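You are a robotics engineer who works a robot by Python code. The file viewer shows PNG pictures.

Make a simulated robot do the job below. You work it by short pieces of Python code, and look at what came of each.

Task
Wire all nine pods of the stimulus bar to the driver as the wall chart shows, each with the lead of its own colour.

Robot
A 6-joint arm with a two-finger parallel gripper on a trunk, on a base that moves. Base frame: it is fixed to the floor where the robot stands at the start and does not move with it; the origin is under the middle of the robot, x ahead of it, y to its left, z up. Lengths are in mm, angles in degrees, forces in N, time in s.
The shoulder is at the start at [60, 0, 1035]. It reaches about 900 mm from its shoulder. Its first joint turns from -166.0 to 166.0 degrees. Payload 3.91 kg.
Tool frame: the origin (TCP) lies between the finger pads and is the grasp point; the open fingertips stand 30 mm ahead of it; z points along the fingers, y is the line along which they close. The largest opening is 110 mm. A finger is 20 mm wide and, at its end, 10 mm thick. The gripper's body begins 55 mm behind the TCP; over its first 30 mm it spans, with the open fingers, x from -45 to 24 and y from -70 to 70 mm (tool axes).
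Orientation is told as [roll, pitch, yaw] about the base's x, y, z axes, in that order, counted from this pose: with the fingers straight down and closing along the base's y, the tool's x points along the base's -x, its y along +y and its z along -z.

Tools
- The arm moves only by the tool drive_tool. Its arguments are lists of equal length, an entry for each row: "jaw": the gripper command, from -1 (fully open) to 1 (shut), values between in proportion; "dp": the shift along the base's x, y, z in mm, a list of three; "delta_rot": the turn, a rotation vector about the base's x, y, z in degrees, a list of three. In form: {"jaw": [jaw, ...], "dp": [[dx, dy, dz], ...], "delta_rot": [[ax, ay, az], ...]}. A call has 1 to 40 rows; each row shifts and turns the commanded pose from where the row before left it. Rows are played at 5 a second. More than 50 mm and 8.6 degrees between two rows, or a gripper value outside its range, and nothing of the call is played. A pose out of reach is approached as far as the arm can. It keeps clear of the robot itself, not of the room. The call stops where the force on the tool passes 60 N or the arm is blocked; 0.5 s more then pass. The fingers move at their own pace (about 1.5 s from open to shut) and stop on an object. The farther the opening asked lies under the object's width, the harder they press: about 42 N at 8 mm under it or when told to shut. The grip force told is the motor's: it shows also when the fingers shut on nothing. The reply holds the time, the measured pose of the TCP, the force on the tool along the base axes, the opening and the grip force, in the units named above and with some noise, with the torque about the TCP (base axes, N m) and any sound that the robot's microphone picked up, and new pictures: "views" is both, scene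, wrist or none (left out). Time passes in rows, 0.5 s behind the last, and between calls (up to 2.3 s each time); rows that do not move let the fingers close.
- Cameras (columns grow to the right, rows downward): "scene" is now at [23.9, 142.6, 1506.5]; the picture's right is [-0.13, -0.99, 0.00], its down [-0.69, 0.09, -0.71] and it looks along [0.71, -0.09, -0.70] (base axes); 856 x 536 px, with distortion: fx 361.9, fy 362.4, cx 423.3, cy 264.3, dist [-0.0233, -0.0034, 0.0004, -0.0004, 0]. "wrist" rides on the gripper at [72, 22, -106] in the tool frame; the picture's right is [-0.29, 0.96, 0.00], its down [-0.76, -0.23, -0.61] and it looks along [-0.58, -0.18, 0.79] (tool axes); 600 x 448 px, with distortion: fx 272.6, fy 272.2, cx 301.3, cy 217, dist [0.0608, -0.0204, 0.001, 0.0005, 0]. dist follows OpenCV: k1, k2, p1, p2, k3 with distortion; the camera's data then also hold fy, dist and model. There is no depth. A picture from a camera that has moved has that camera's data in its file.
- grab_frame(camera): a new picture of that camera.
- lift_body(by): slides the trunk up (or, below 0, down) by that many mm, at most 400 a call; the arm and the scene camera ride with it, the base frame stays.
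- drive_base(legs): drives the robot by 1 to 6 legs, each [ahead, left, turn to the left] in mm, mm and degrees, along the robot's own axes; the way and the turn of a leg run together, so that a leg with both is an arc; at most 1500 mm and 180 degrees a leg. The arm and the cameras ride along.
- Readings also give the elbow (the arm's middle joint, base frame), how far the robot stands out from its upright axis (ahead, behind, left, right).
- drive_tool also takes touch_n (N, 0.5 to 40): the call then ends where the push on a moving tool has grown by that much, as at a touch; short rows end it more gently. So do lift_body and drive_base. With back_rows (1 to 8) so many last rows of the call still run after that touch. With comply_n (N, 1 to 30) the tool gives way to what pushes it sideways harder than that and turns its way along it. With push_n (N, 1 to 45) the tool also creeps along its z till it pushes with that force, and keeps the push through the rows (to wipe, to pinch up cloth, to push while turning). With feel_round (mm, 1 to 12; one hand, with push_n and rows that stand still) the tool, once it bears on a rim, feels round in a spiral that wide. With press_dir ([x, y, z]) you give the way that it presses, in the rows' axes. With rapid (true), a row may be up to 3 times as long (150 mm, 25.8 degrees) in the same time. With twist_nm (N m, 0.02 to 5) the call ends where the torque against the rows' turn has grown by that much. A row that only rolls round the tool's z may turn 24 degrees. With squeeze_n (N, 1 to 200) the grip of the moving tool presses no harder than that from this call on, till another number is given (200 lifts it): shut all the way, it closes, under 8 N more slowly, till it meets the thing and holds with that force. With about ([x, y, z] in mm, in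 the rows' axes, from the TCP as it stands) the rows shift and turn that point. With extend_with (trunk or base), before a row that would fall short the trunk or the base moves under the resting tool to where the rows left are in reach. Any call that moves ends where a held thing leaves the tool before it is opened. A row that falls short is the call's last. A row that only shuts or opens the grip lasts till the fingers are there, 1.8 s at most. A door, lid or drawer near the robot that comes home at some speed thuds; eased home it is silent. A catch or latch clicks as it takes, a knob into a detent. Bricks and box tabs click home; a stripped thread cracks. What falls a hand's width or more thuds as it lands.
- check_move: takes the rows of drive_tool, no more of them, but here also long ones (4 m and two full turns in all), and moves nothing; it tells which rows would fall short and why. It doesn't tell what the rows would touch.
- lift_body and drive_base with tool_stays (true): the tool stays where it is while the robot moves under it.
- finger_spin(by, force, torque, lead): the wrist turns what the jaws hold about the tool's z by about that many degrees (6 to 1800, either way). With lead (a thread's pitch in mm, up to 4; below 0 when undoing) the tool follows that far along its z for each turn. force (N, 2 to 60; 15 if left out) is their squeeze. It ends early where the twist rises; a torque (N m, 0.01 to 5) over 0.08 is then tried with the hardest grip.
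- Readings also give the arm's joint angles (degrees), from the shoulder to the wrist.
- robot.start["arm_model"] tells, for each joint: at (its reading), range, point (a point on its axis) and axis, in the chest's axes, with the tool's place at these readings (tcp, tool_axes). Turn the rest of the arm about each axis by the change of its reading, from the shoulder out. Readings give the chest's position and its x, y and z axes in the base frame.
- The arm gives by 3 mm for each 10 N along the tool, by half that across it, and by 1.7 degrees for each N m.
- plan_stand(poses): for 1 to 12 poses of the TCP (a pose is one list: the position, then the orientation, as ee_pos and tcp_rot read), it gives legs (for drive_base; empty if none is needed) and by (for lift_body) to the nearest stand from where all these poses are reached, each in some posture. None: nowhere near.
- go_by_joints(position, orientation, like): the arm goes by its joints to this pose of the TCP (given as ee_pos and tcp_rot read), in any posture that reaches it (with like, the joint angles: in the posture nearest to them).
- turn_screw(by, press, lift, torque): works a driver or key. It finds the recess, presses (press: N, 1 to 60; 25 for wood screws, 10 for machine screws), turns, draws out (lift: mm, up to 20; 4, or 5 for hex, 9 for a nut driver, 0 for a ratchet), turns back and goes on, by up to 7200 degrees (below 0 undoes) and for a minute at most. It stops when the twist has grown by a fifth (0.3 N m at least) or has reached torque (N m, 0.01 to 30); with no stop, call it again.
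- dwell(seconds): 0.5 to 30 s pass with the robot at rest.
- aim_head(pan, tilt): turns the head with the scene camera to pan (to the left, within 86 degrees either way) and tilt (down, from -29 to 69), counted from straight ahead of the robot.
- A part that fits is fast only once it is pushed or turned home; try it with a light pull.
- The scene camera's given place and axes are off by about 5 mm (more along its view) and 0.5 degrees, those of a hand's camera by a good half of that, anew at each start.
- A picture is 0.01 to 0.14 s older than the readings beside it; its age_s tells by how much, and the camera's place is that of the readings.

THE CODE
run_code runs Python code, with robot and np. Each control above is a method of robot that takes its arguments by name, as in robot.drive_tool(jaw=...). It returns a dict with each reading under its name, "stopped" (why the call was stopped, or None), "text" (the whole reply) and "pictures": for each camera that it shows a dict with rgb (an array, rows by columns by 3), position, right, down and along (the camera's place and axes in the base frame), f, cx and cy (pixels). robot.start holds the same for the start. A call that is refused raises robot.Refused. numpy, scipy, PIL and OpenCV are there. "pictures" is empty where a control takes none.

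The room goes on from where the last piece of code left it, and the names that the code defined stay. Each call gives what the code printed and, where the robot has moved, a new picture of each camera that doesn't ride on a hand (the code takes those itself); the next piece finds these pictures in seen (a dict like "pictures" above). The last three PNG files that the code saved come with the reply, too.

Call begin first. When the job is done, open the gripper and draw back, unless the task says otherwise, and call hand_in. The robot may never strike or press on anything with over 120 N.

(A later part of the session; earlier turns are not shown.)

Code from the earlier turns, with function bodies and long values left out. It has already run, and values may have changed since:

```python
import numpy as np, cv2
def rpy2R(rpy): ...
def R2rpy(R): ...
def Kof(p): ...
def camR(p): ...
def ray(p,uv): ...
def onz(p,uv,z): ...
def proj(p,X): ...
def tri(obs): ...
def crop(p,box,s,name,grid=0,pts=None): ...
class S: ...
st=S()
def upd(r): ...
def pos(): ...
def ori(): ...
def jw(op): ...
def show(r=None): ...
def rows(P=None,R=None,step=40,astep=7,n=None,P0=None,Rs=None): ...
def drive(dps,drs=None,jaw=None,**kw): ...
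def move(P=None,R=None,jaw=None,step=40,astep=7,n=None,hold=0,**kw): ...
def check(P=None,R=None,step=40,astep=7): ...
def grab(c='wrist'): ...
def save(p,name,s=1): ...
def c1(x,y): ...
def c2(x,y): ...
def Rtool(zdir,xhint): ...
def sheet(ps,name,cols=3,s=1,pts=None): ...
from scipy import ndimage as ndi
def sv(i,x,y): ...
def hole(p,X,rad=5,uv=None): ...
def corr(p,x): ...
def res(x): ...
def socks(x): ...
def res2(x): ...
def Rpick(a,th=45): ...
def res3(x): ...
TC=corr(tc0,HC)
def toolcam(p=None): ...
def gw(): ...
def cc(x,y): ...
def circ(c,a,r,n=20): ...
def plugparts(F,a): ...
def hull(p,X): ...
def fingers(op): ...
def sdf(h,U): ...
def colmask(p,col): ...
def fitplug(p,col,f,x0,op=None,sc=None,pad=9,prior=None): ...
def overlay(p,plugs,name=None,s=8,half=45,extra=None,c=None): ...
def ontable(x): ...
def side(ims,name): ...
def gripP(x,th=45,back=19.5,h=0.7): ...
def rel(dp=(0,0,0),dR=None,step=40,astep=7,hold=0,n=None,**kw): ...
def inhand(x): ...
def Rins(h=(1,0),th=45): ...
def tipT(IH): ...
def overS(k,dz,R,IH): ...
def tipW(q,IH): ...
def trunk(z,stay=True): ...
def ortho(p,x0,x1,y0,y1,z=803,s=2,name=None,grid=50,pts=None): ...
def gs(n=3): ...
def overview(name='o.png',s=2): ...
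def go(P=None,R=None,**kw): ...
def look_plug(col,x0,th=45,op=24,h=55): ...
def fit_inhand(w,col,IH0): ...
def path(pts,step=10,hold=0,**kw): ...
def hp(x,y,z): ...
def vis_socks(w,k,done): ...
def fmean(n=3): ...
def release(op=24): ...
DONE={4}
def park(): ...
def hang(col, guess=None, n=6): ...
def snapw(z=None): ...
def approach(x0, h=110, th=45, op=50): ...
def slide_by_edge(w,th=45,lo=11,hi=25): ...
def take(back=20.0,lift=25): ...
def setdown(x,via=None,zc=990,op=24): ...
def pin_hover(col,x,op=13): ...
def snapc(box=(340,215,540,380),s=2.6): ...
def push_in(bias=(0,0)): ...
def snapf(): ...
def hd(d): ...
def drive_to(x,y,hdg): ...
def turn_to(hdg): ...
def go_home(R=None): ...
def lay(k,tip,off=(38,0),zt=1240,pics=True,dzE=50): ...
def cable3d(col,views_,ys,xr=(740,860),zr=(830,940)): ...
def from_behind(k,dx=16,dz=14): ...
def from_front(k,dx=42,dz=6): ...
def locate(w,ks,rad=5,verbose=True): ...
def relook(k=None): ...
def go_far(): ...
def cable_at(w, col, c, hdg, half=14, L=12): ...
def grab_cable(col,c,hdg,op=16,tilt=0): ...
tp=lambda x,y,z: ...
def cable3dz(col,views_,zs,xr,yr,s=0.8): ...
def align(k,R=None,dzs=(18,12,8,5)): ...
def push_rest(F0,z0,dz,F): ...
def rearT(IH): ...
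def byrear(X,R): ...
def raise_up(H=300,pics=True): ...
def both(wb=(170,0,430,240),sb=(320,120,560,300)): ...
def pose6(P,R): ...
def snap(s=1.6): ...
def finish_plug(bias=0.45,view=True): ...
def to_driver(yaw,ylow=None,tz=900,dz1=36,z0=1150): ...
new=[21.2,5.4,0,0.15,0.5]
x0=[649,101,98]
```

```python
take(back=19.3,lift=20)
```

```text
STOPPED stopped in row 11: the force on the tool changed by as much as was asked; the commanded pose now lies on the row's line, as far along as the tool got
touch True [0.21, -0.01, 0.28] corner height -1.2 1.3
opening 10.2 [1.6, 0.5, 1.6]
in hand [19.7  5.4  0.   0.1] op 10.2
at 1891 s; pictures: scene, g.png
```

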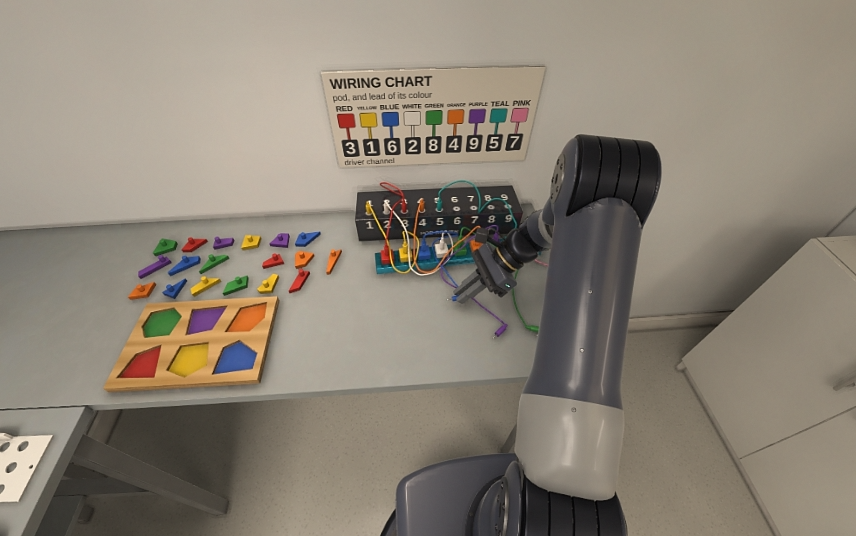

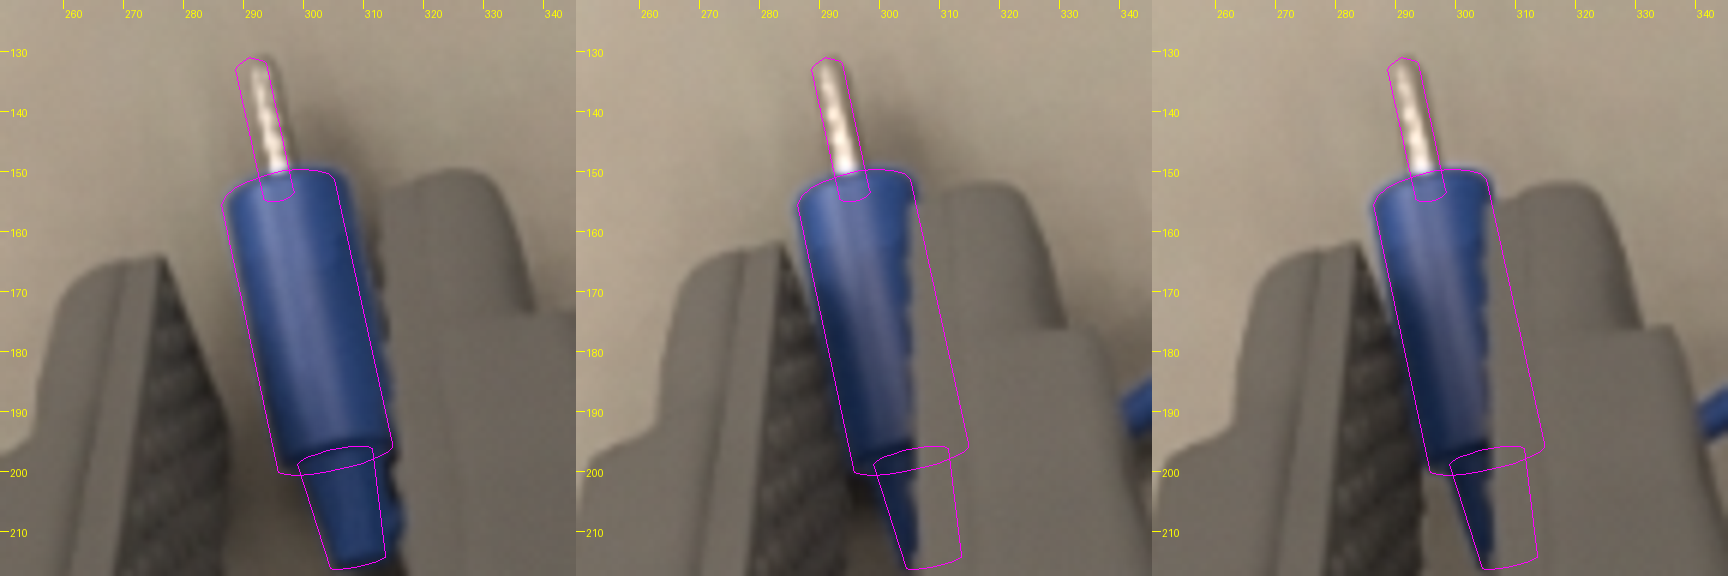

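```python
a=ontable(st.plug[1])[1]; ims=[]
for X,R in (((662,70,925),Rpick(a,25)),((700,72,1000),rpy2R([0,0,-30])),((775,66,1030),Rins(hd(15),75))):
    path([(byrear(X,R),R)],step=6,hold=2); ims.append(gw()); print(st.r['force'])
trunk(900)
R=Rins(hd(22),58); path([(byrear((835,60,1015),R),R)],step=6,hold=3); show()
side([crop(g,(100,0,580,300),1.25,None) for g in ims],'g.png'); save(gw(),'w.png',1.5); snap(3).save('s.png')
```

```text
[0.3, -0.4, -0.3]
[-0.2, -0.2, -0.8]
[-0.1, -0.3, -0.4]
t 1906.2 pos [813.9, 50.0, 1015.9] rot [-0.1, -31.9, 22.0] F [-0.6, -0.3, -0.3] T [-0.03, 0.0, 0.0] op 10.2 gf 42.1 stop None q [6.3, 34.5, 0.0, 55.0, 16.5, 62.7, -32.6] []
at 1906 s; pictures: scene, g.png, w.png, s.png
```

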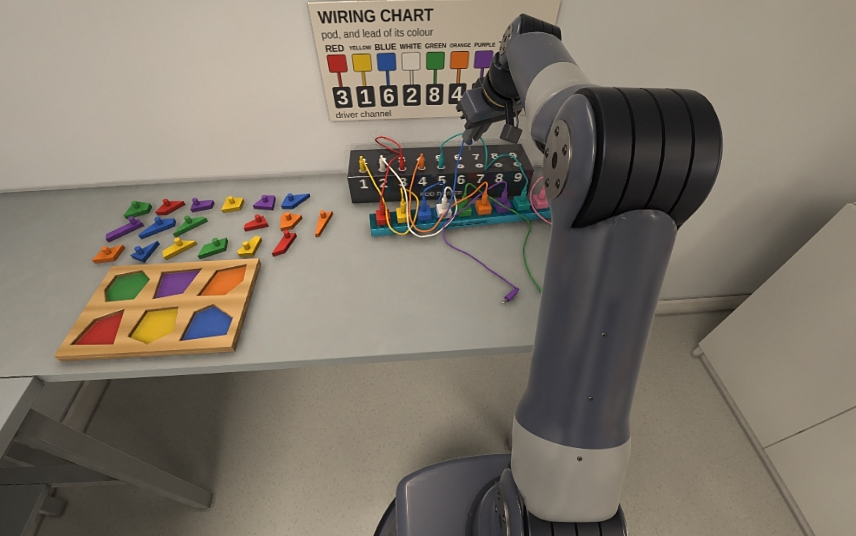

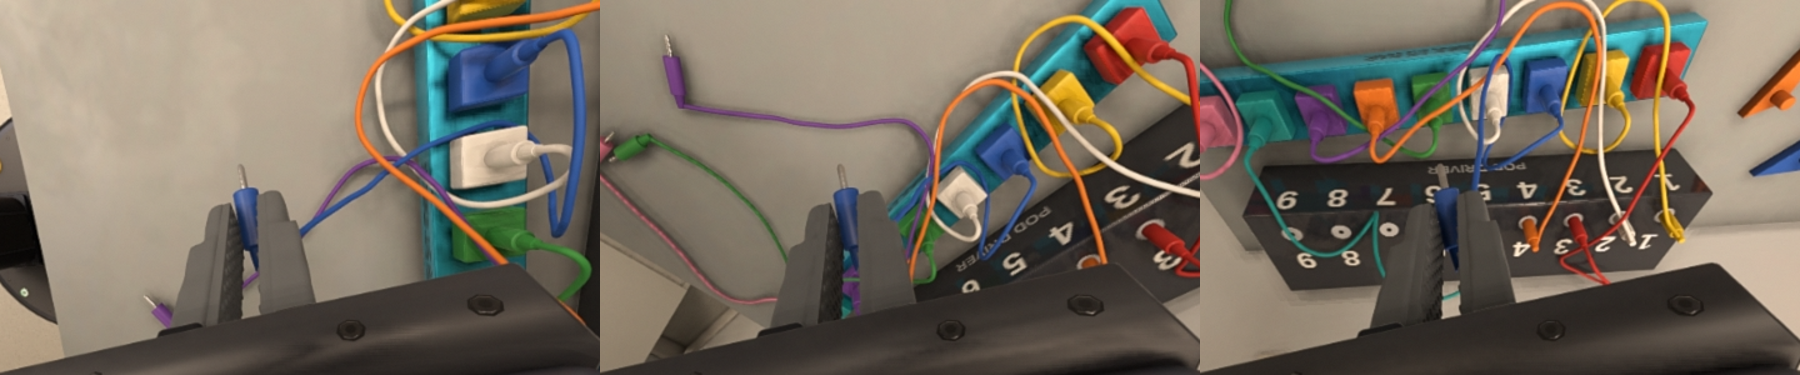

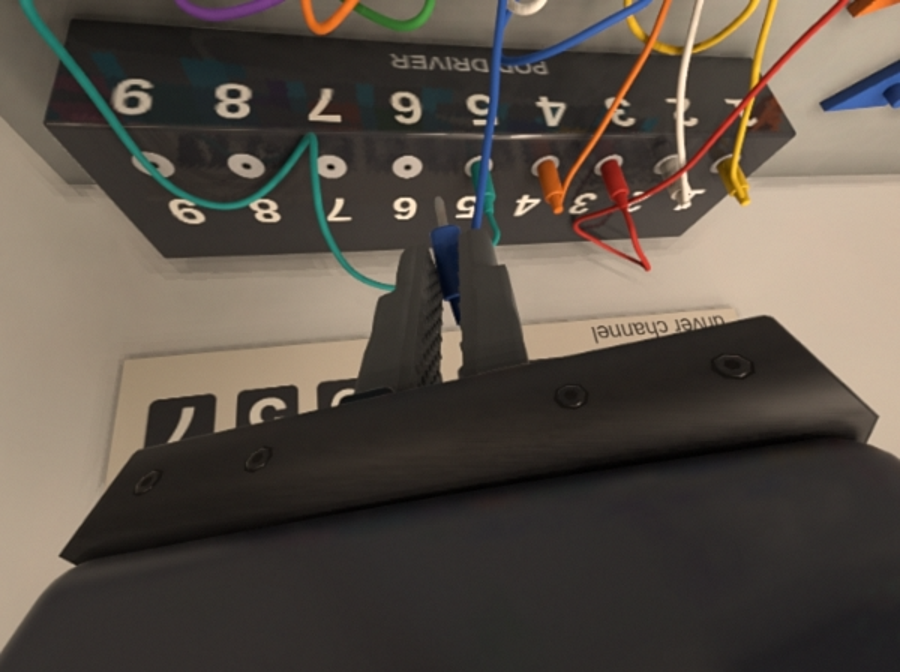

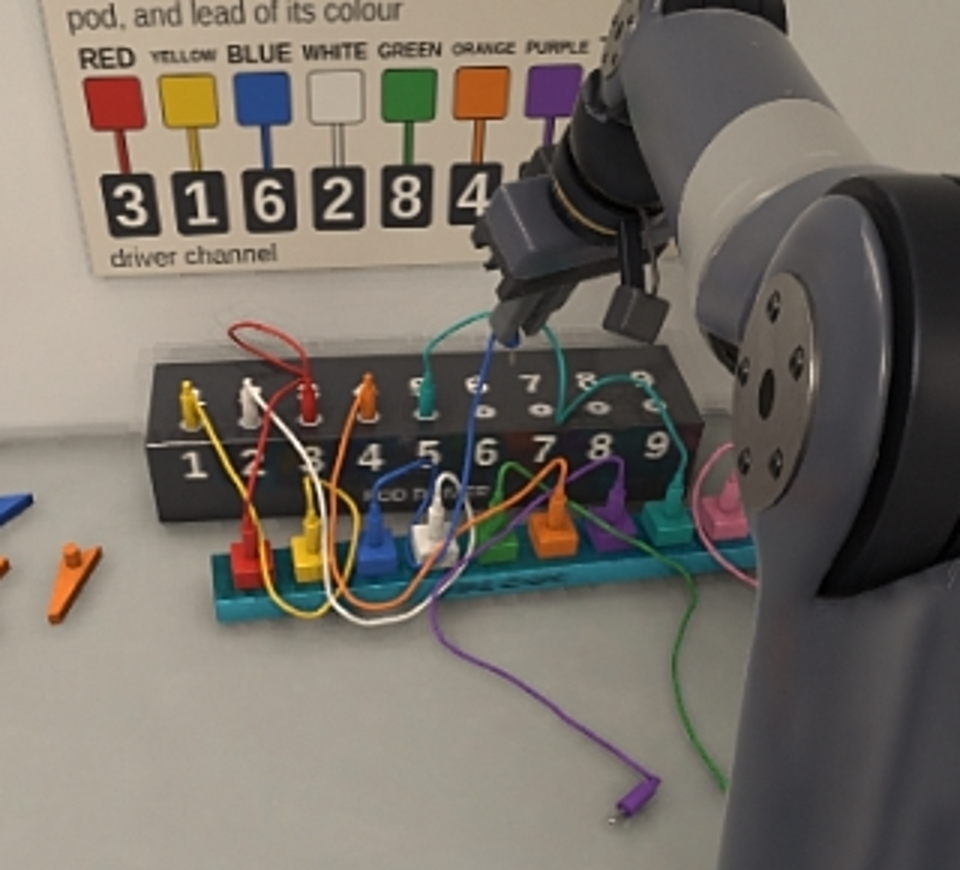

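```python
k=14; R=Rins(hd(22)); st.Rd=R
path([(overS(k,40,R,st.IH)+[-42,0,0],R),(overS(k,22,R,st.IH)+[-25,0,0],R),(overS(k,20,R,st.IH),R)],step=5,hold=3); show()
w=gw(); save(w,'w.png',1.5); snap(3).save('s.png')
```

```text
t 1911.3 pos [876.4, 47.9, 949.4] rot [-0.1, -44.7, 22.1] F [-0.4, -0.1, -0.3] T [-0.03, 0.0, -0.02] op 10.2 gf 42.2 stop None q [7.6, 42.8, 0.0, 58.2, 31.1, 42.8, -46.2] []
at 1911 s; pictures: scene, w.png, s.png
```

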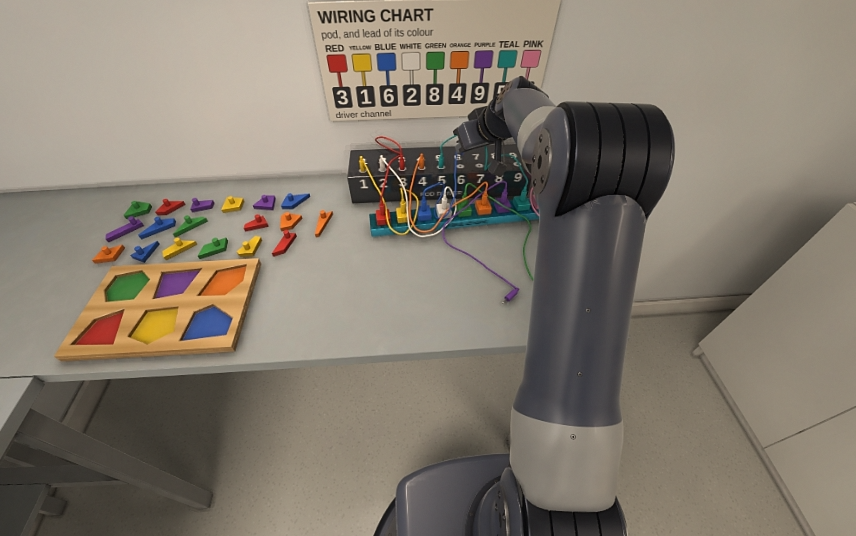

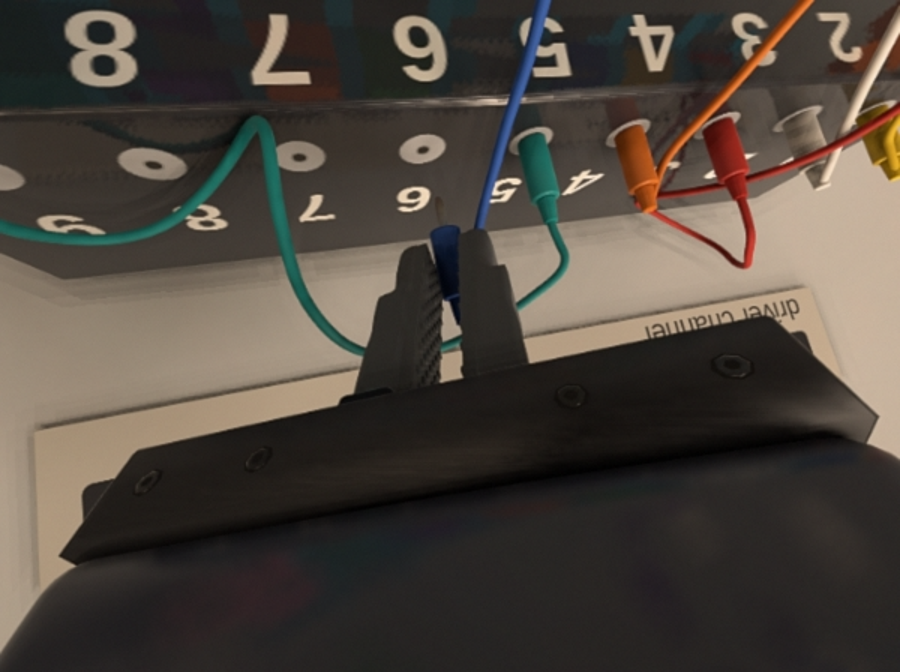

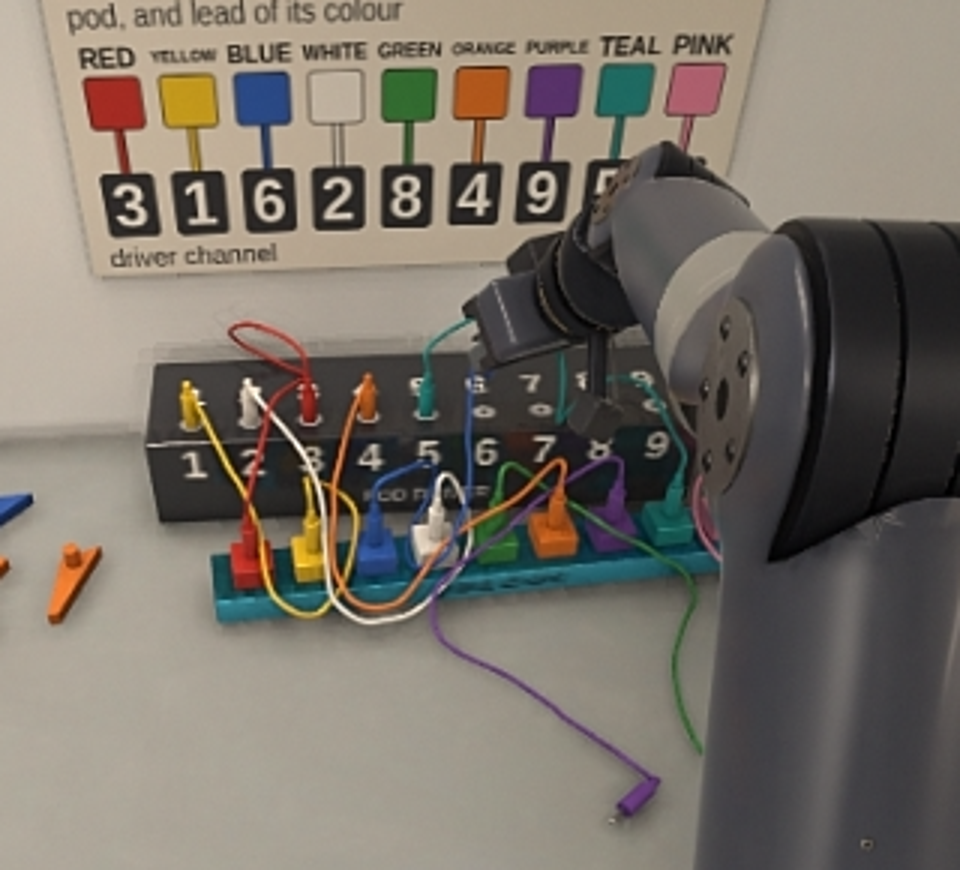

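```python
align(14,st.Rd)
```

```text
tip-socket [-0.54  1.2  16.6 ] filtered [-0.54  1.2  16.6 ] [14, 15, 16] F [-0.2, -0.3, -0.4]
tip-socket [ 1.29 -0.35 12.48] filtered [ 0.9  -0.25 12.24] [14, 15, 16] F [0.3, -0.7, 0.1]
tip-socket [0.89 0.51 8.4 ] filtered [0.63 0.36 8.13] [14, 15, 16] F [-1.0, 0.6, -0.1]
tip-socket [ 0.62 -0.17  5.43] filtered [ 0.53 -0.12  5.11] [14, 15, 16] F [0.4, 0.2, 0.2]
at 1915 s; pictures: scene, f.png, w.png
```

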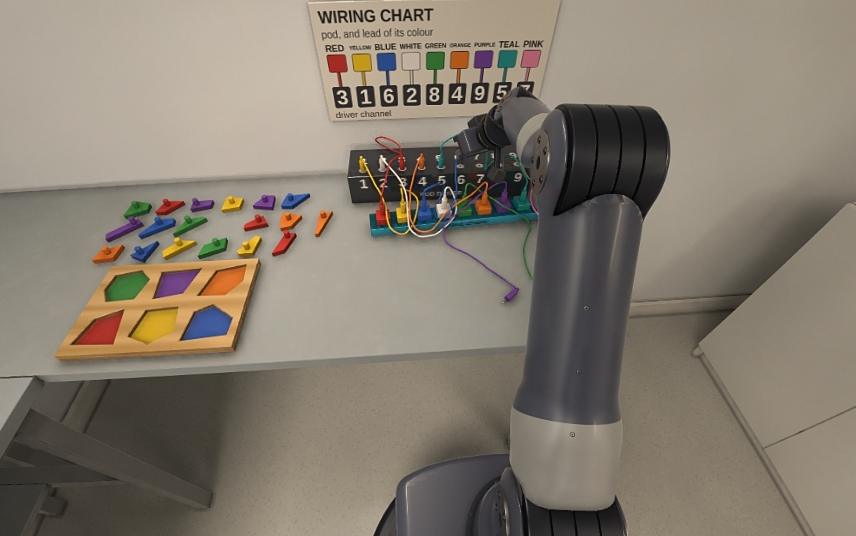

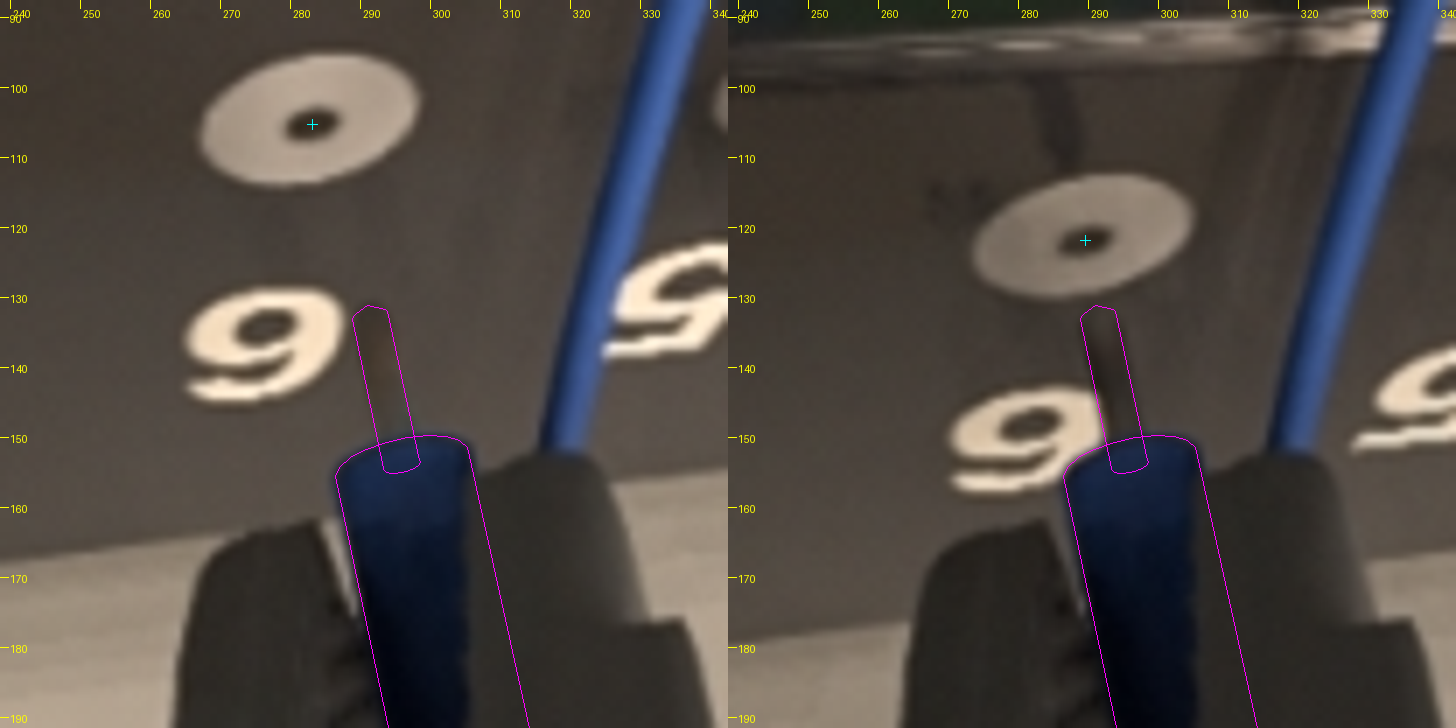

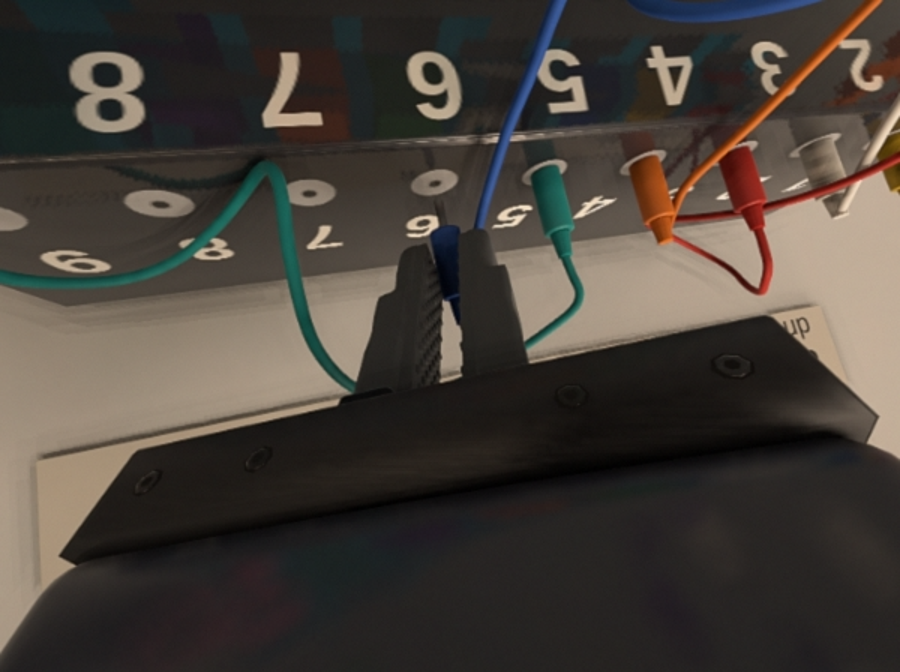

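```python
finish_plug(); print(DONE)
```

```text
cmd -4 z -3.3 [1.36 0.15 0.88]
 cmd -6 z -4.6 [0.85 1.09 2.7 ]
 cmd -8 z -7.7 [ 0.85 -0.54  2.6 ]
 cmd -10 z -8.8 [0.59 1.43 3.61]
 cmd -13 z -10.4 [ 0.69 -0.34  7.02]
 cmd -16 z -11.4 [ 0.36 -0.14  9.85]
 cmd -19 z -15.8 [ 0.36 -0.1   8.16]
 cmd -22 z -16.0 [-0.26  0.37 11.58]
 cmd -24 z -16.1 [-0.4   0.65 16.11]
locate [] shift [0. 0. 0.] [0. 0. 0.] res []
pressed tip [  1.9    0.05 -14.75]
seated True
  pull -15.4 -15.7 [ 1.1  -0.47  2.46]
  pull -14.4 -15.6 [ 0.77 -1.03  0.4 ]
  pull -13.4 -15.5 [ 0.08 -0.8  -2.89]
held True reseated with [-0.75 -0.7   3.89]
{0, 1, 2, 3, 4, 5, 6, 7, 8, 9, 10, 11, 12, 13, 14}
at 1950 s; pictures: scene, g.png, w.png, o.png
```

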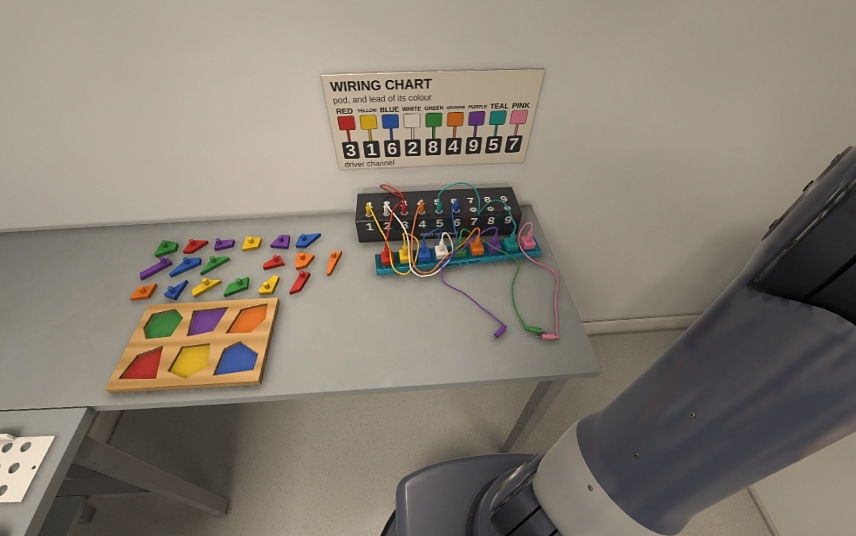

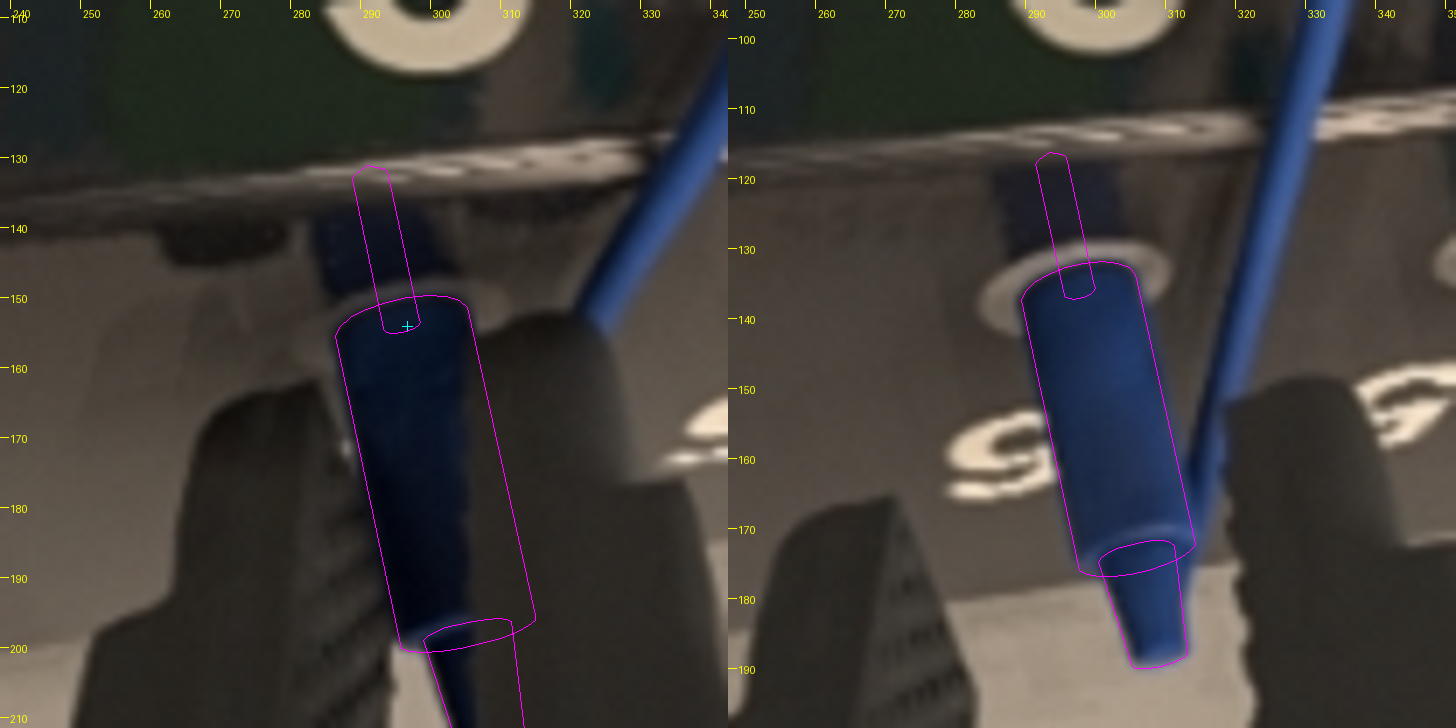

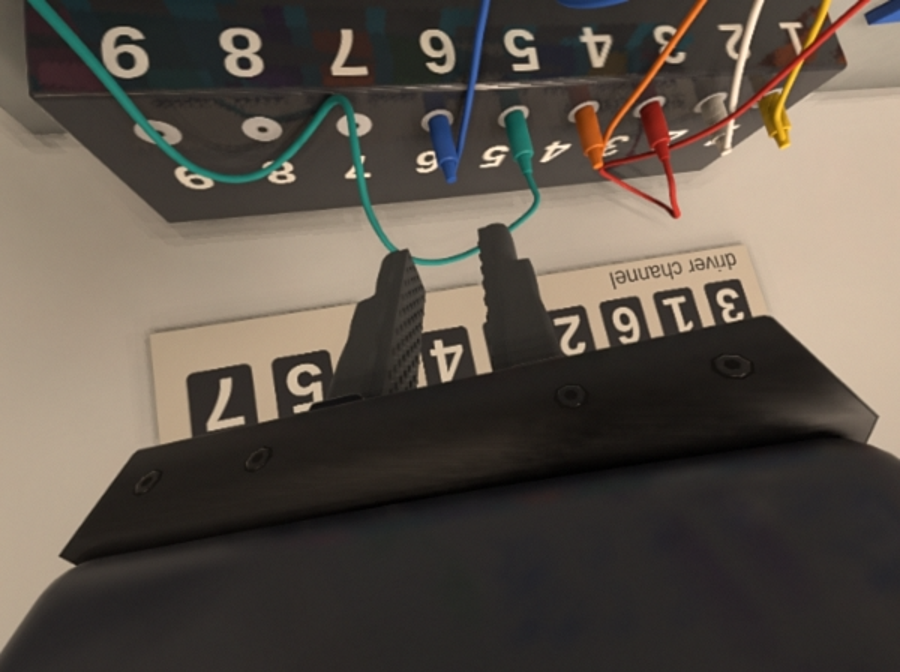

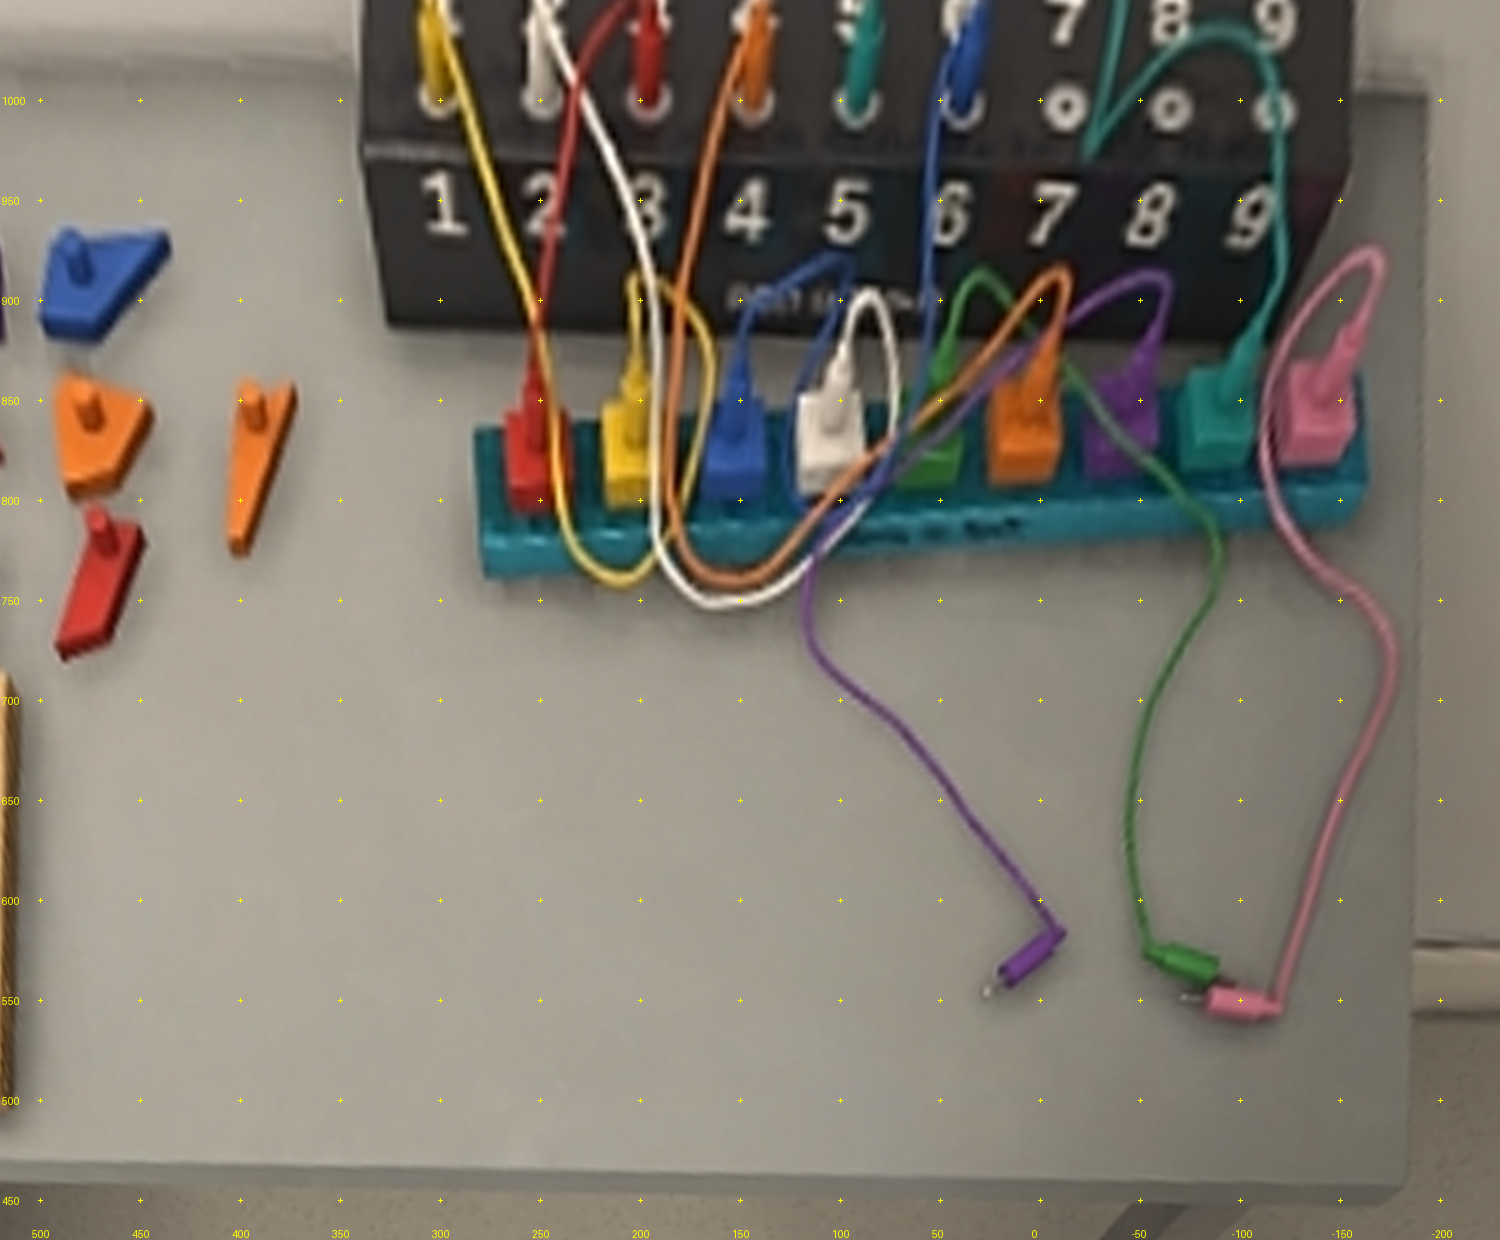

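```python
def view_at(X,d,R):
    # put the wrist camera so that X shows d mm away, in the open part of the picture
    u=np.array([(300-TC['cx'])/TC['f'],(80-TC['cy'])/TC['f'],1.]); u/=np.linalg.norm(u); dirT=camR(TC)@u
    return np.array(X,float)-R@(TC['position']+dirT*d)
R=Rins(th=75); P=view_at([790,40,850],260,R); print(P)
go([600,0,1060],Rins(th=85),jaw=jw(100)); go(P,R,step=25,hold=3); w1=gw(); save(w1,'w.png',2)
P=view_at([880,-25,890],240,R); print(P); go(P,R,step=25,hold=3); w2=gw(); save(w2,'g.png',2)
```

```text
[ 773.91   32.91 1001.58]
[ 872.45  -33.22 1023.53]
at 1958 s; pictures: scene, w.png, g.png
```

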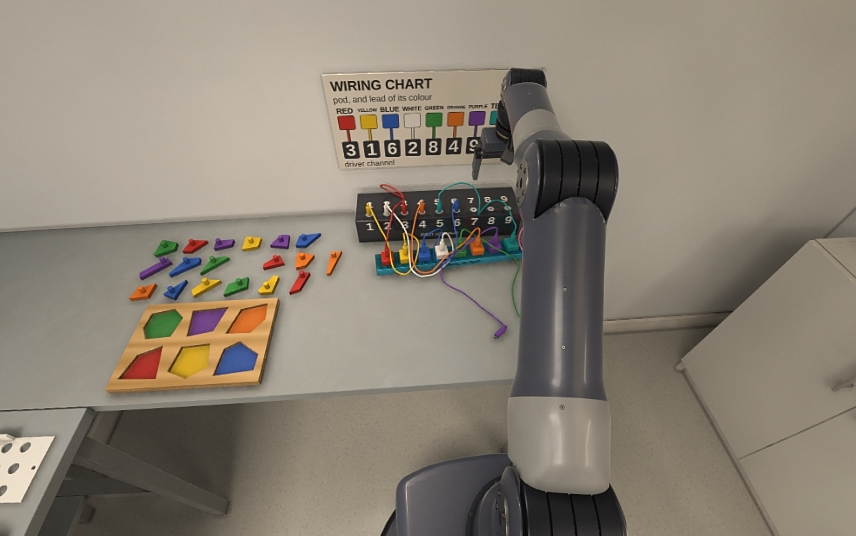

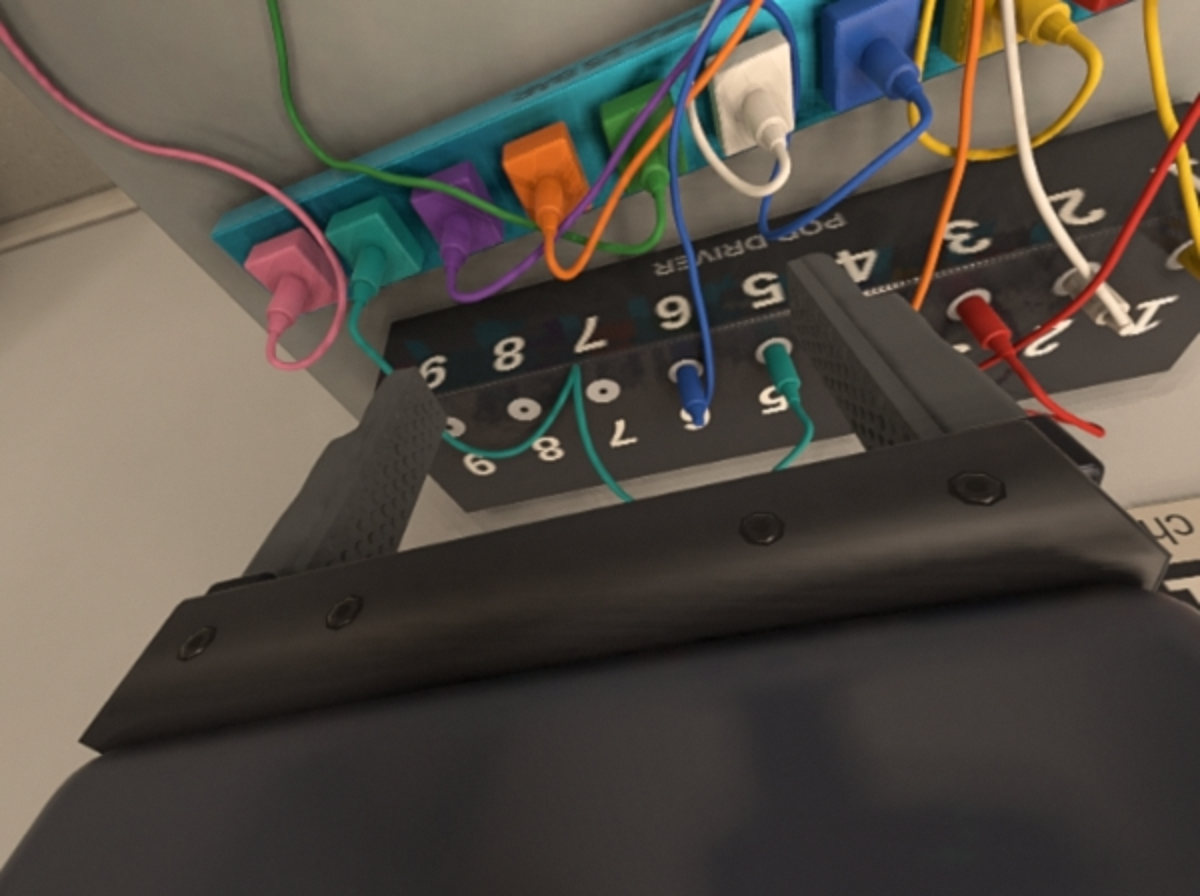

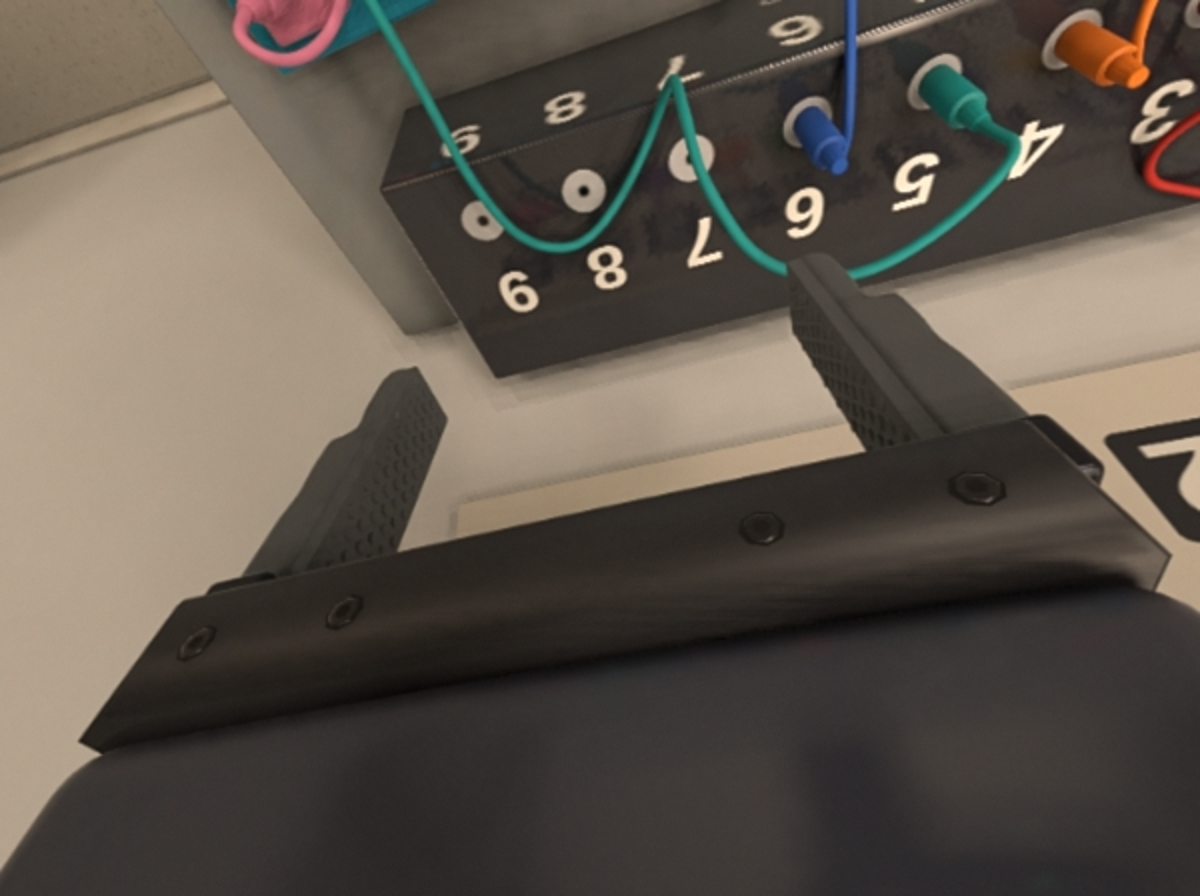

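```python
R=Rins(hd(-30),th=62); P=view_at([880,-20,900],270,R); print(P); go(P,R,step=20,hold=3); w3=gw()
R=Rins(hd(0),th=75); P=view_at([770,70,845],225,R)+[0,0,0]; print(P); go(P+[0,0,30],R,step=25); go(P,R,step=15,hold=3); w4=gw(); crop(w4,(100,0,500,200),3.5,'w.png')
save(w3,'g.png',2)
pts=[(372,0),(400,55),(440,125),(480,195),(515,235),(555,247),(600,220),(640,155),(673,82),(688,140),(710,205),(750,250),(785,270),(870,272),(940,230),(1000,180),(1018,145)]
Ms=[(g,ndi.gaussian_filter(colmask(g,'teal'),0.8)) for g in (w1,w3)]
for u,v in pts:
    zs=np.arange(875,1000,0.5); Q=np.array([onz(w2,(u/2-0.25,v/2-0.25),z) for z in zs]); sc=[]
    for g,M in Ms:
        uv=proj(g,Q); sc.append(ndi.map_coordinates(M,[uv[:,1],uv[:,0]],order=1))
    s=sc[0]+sc[1]; i=s.argmax(); print((u,v),np.round(Q[i]),np.round([sc[0][i],sc[1][i]],2))
```

```text
[ 828.27    2.33 1051.91]
[768.85  60.93 964.99]
(372, 0) [813. -77. 896.] [0.97 0.99]
(400, 55) [828. -77. 894.] [0.95 0.98]
(440, 125) [848. -74. 900.] [0. 1.]
(480, 195) [872. -71. 906.] [0.18 0.96]
(515, 235) [894. -66. 901.] [0.97 0.99]
(555, 247) [903. -52. 902.] [0.98 1.  ]
(600, 220) [901. -32. 898.] [0.92 0.91]
(640, 155) [886. -10. 886.] [0.99 1.  ]
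(673, 82) [859.   6. 902.] [1. 1.]
(688, 140) [867.   5. 926.] [0.96 0.97]
(710, 205) [883.   8. 940.] [0.98 0.98]
(750, 250) [895.  17. 952.] [0.88 0.98]
(785, 270) [903.  27. 956.] [0. 1.]
(870, 272) [925.  60. 943.] [0.   0.96]
(940, 230) [907.  75. 954.] [0. 1.]
(1000, 180) [903.  96. 942.] [0.88 0.97]
(1018, 145) [900. 106. 932.] [1. 0.]
at 1962 s; pictures: scene, w.png, g.png
```

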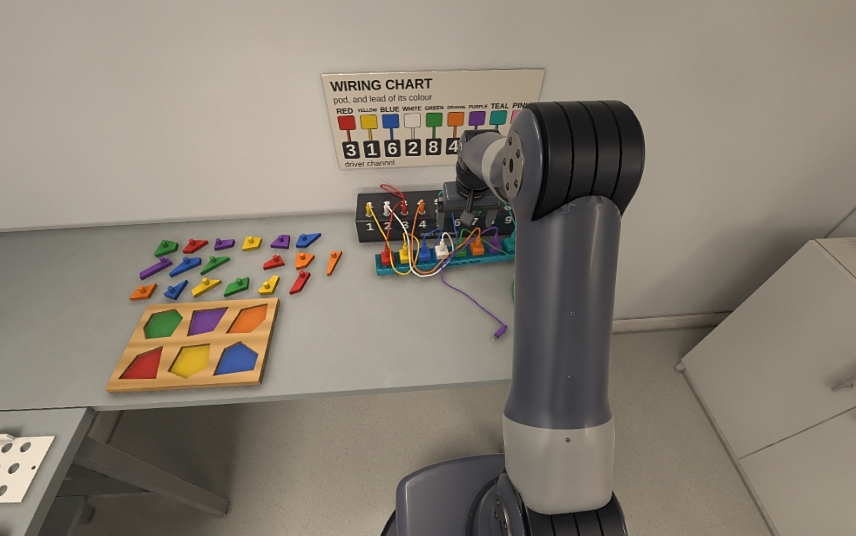

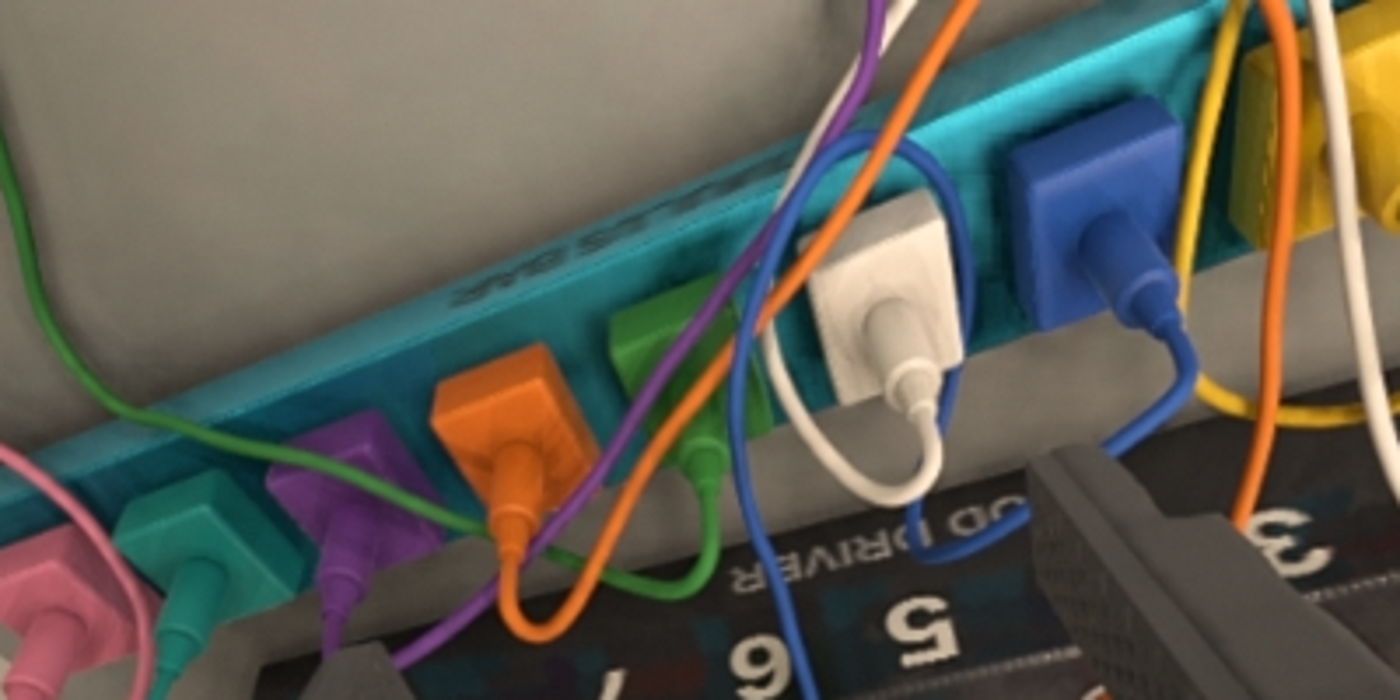

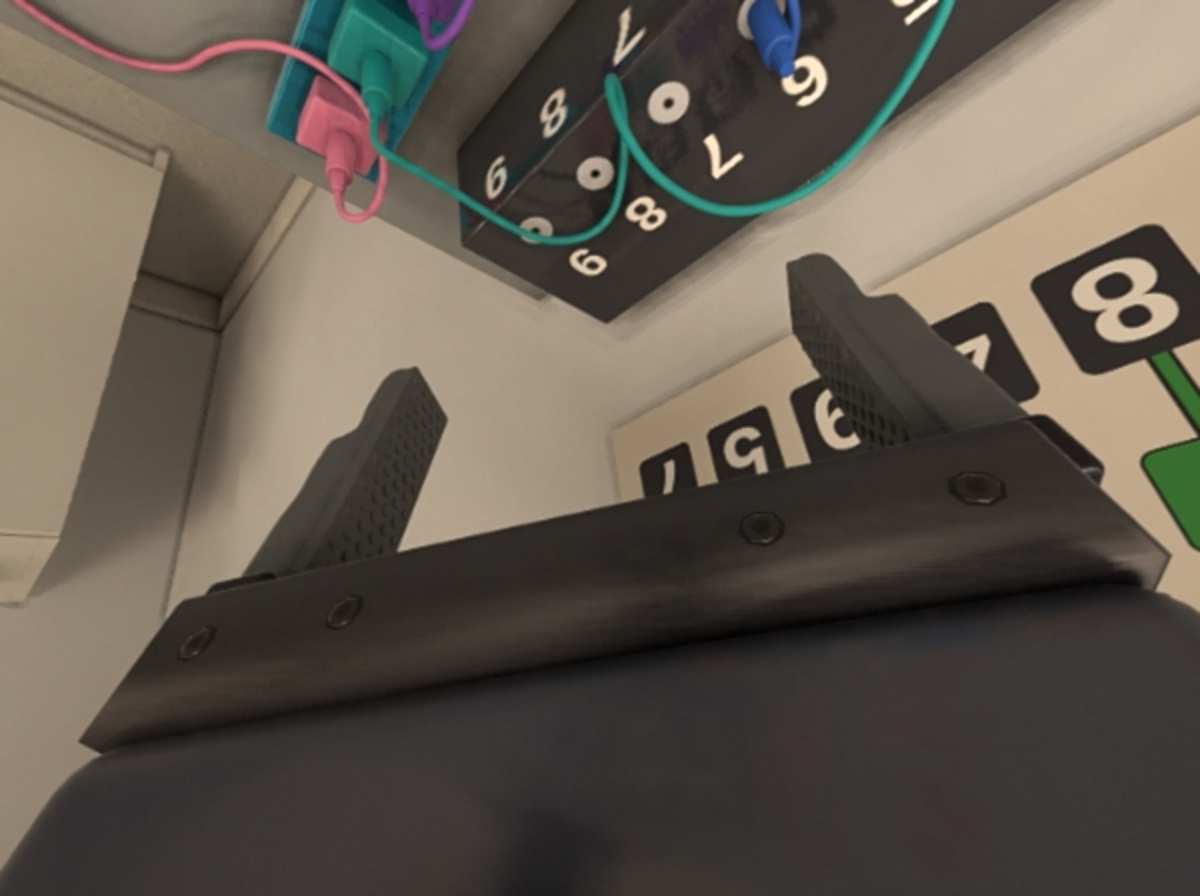

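```python
go([640,20,1030],Rins(th=88),jaw=jw(50))
x0=[558,18,130]
approach(x0,h=95); look_plug('purple',x0,op=22)
```

```text
t 1968.1 pos [578.9, -8.2, 923.9] rot [-0.4, 45.2, -50.1] F [-0.4, 0.1, 0.8] T [0.01, -0.02, 0.0] op 50.1 gf 0.1 stop None q [21.3, 49.8, 0.0, 76.7, 19.6, 94.7, 22.6] []
far fit [557.81  17.96 129.09] 0.9691055983837161
near fit [556.23  18.22 129.08] 0.9770152992735409
at 1970 s; pictures: scene, f.png
```

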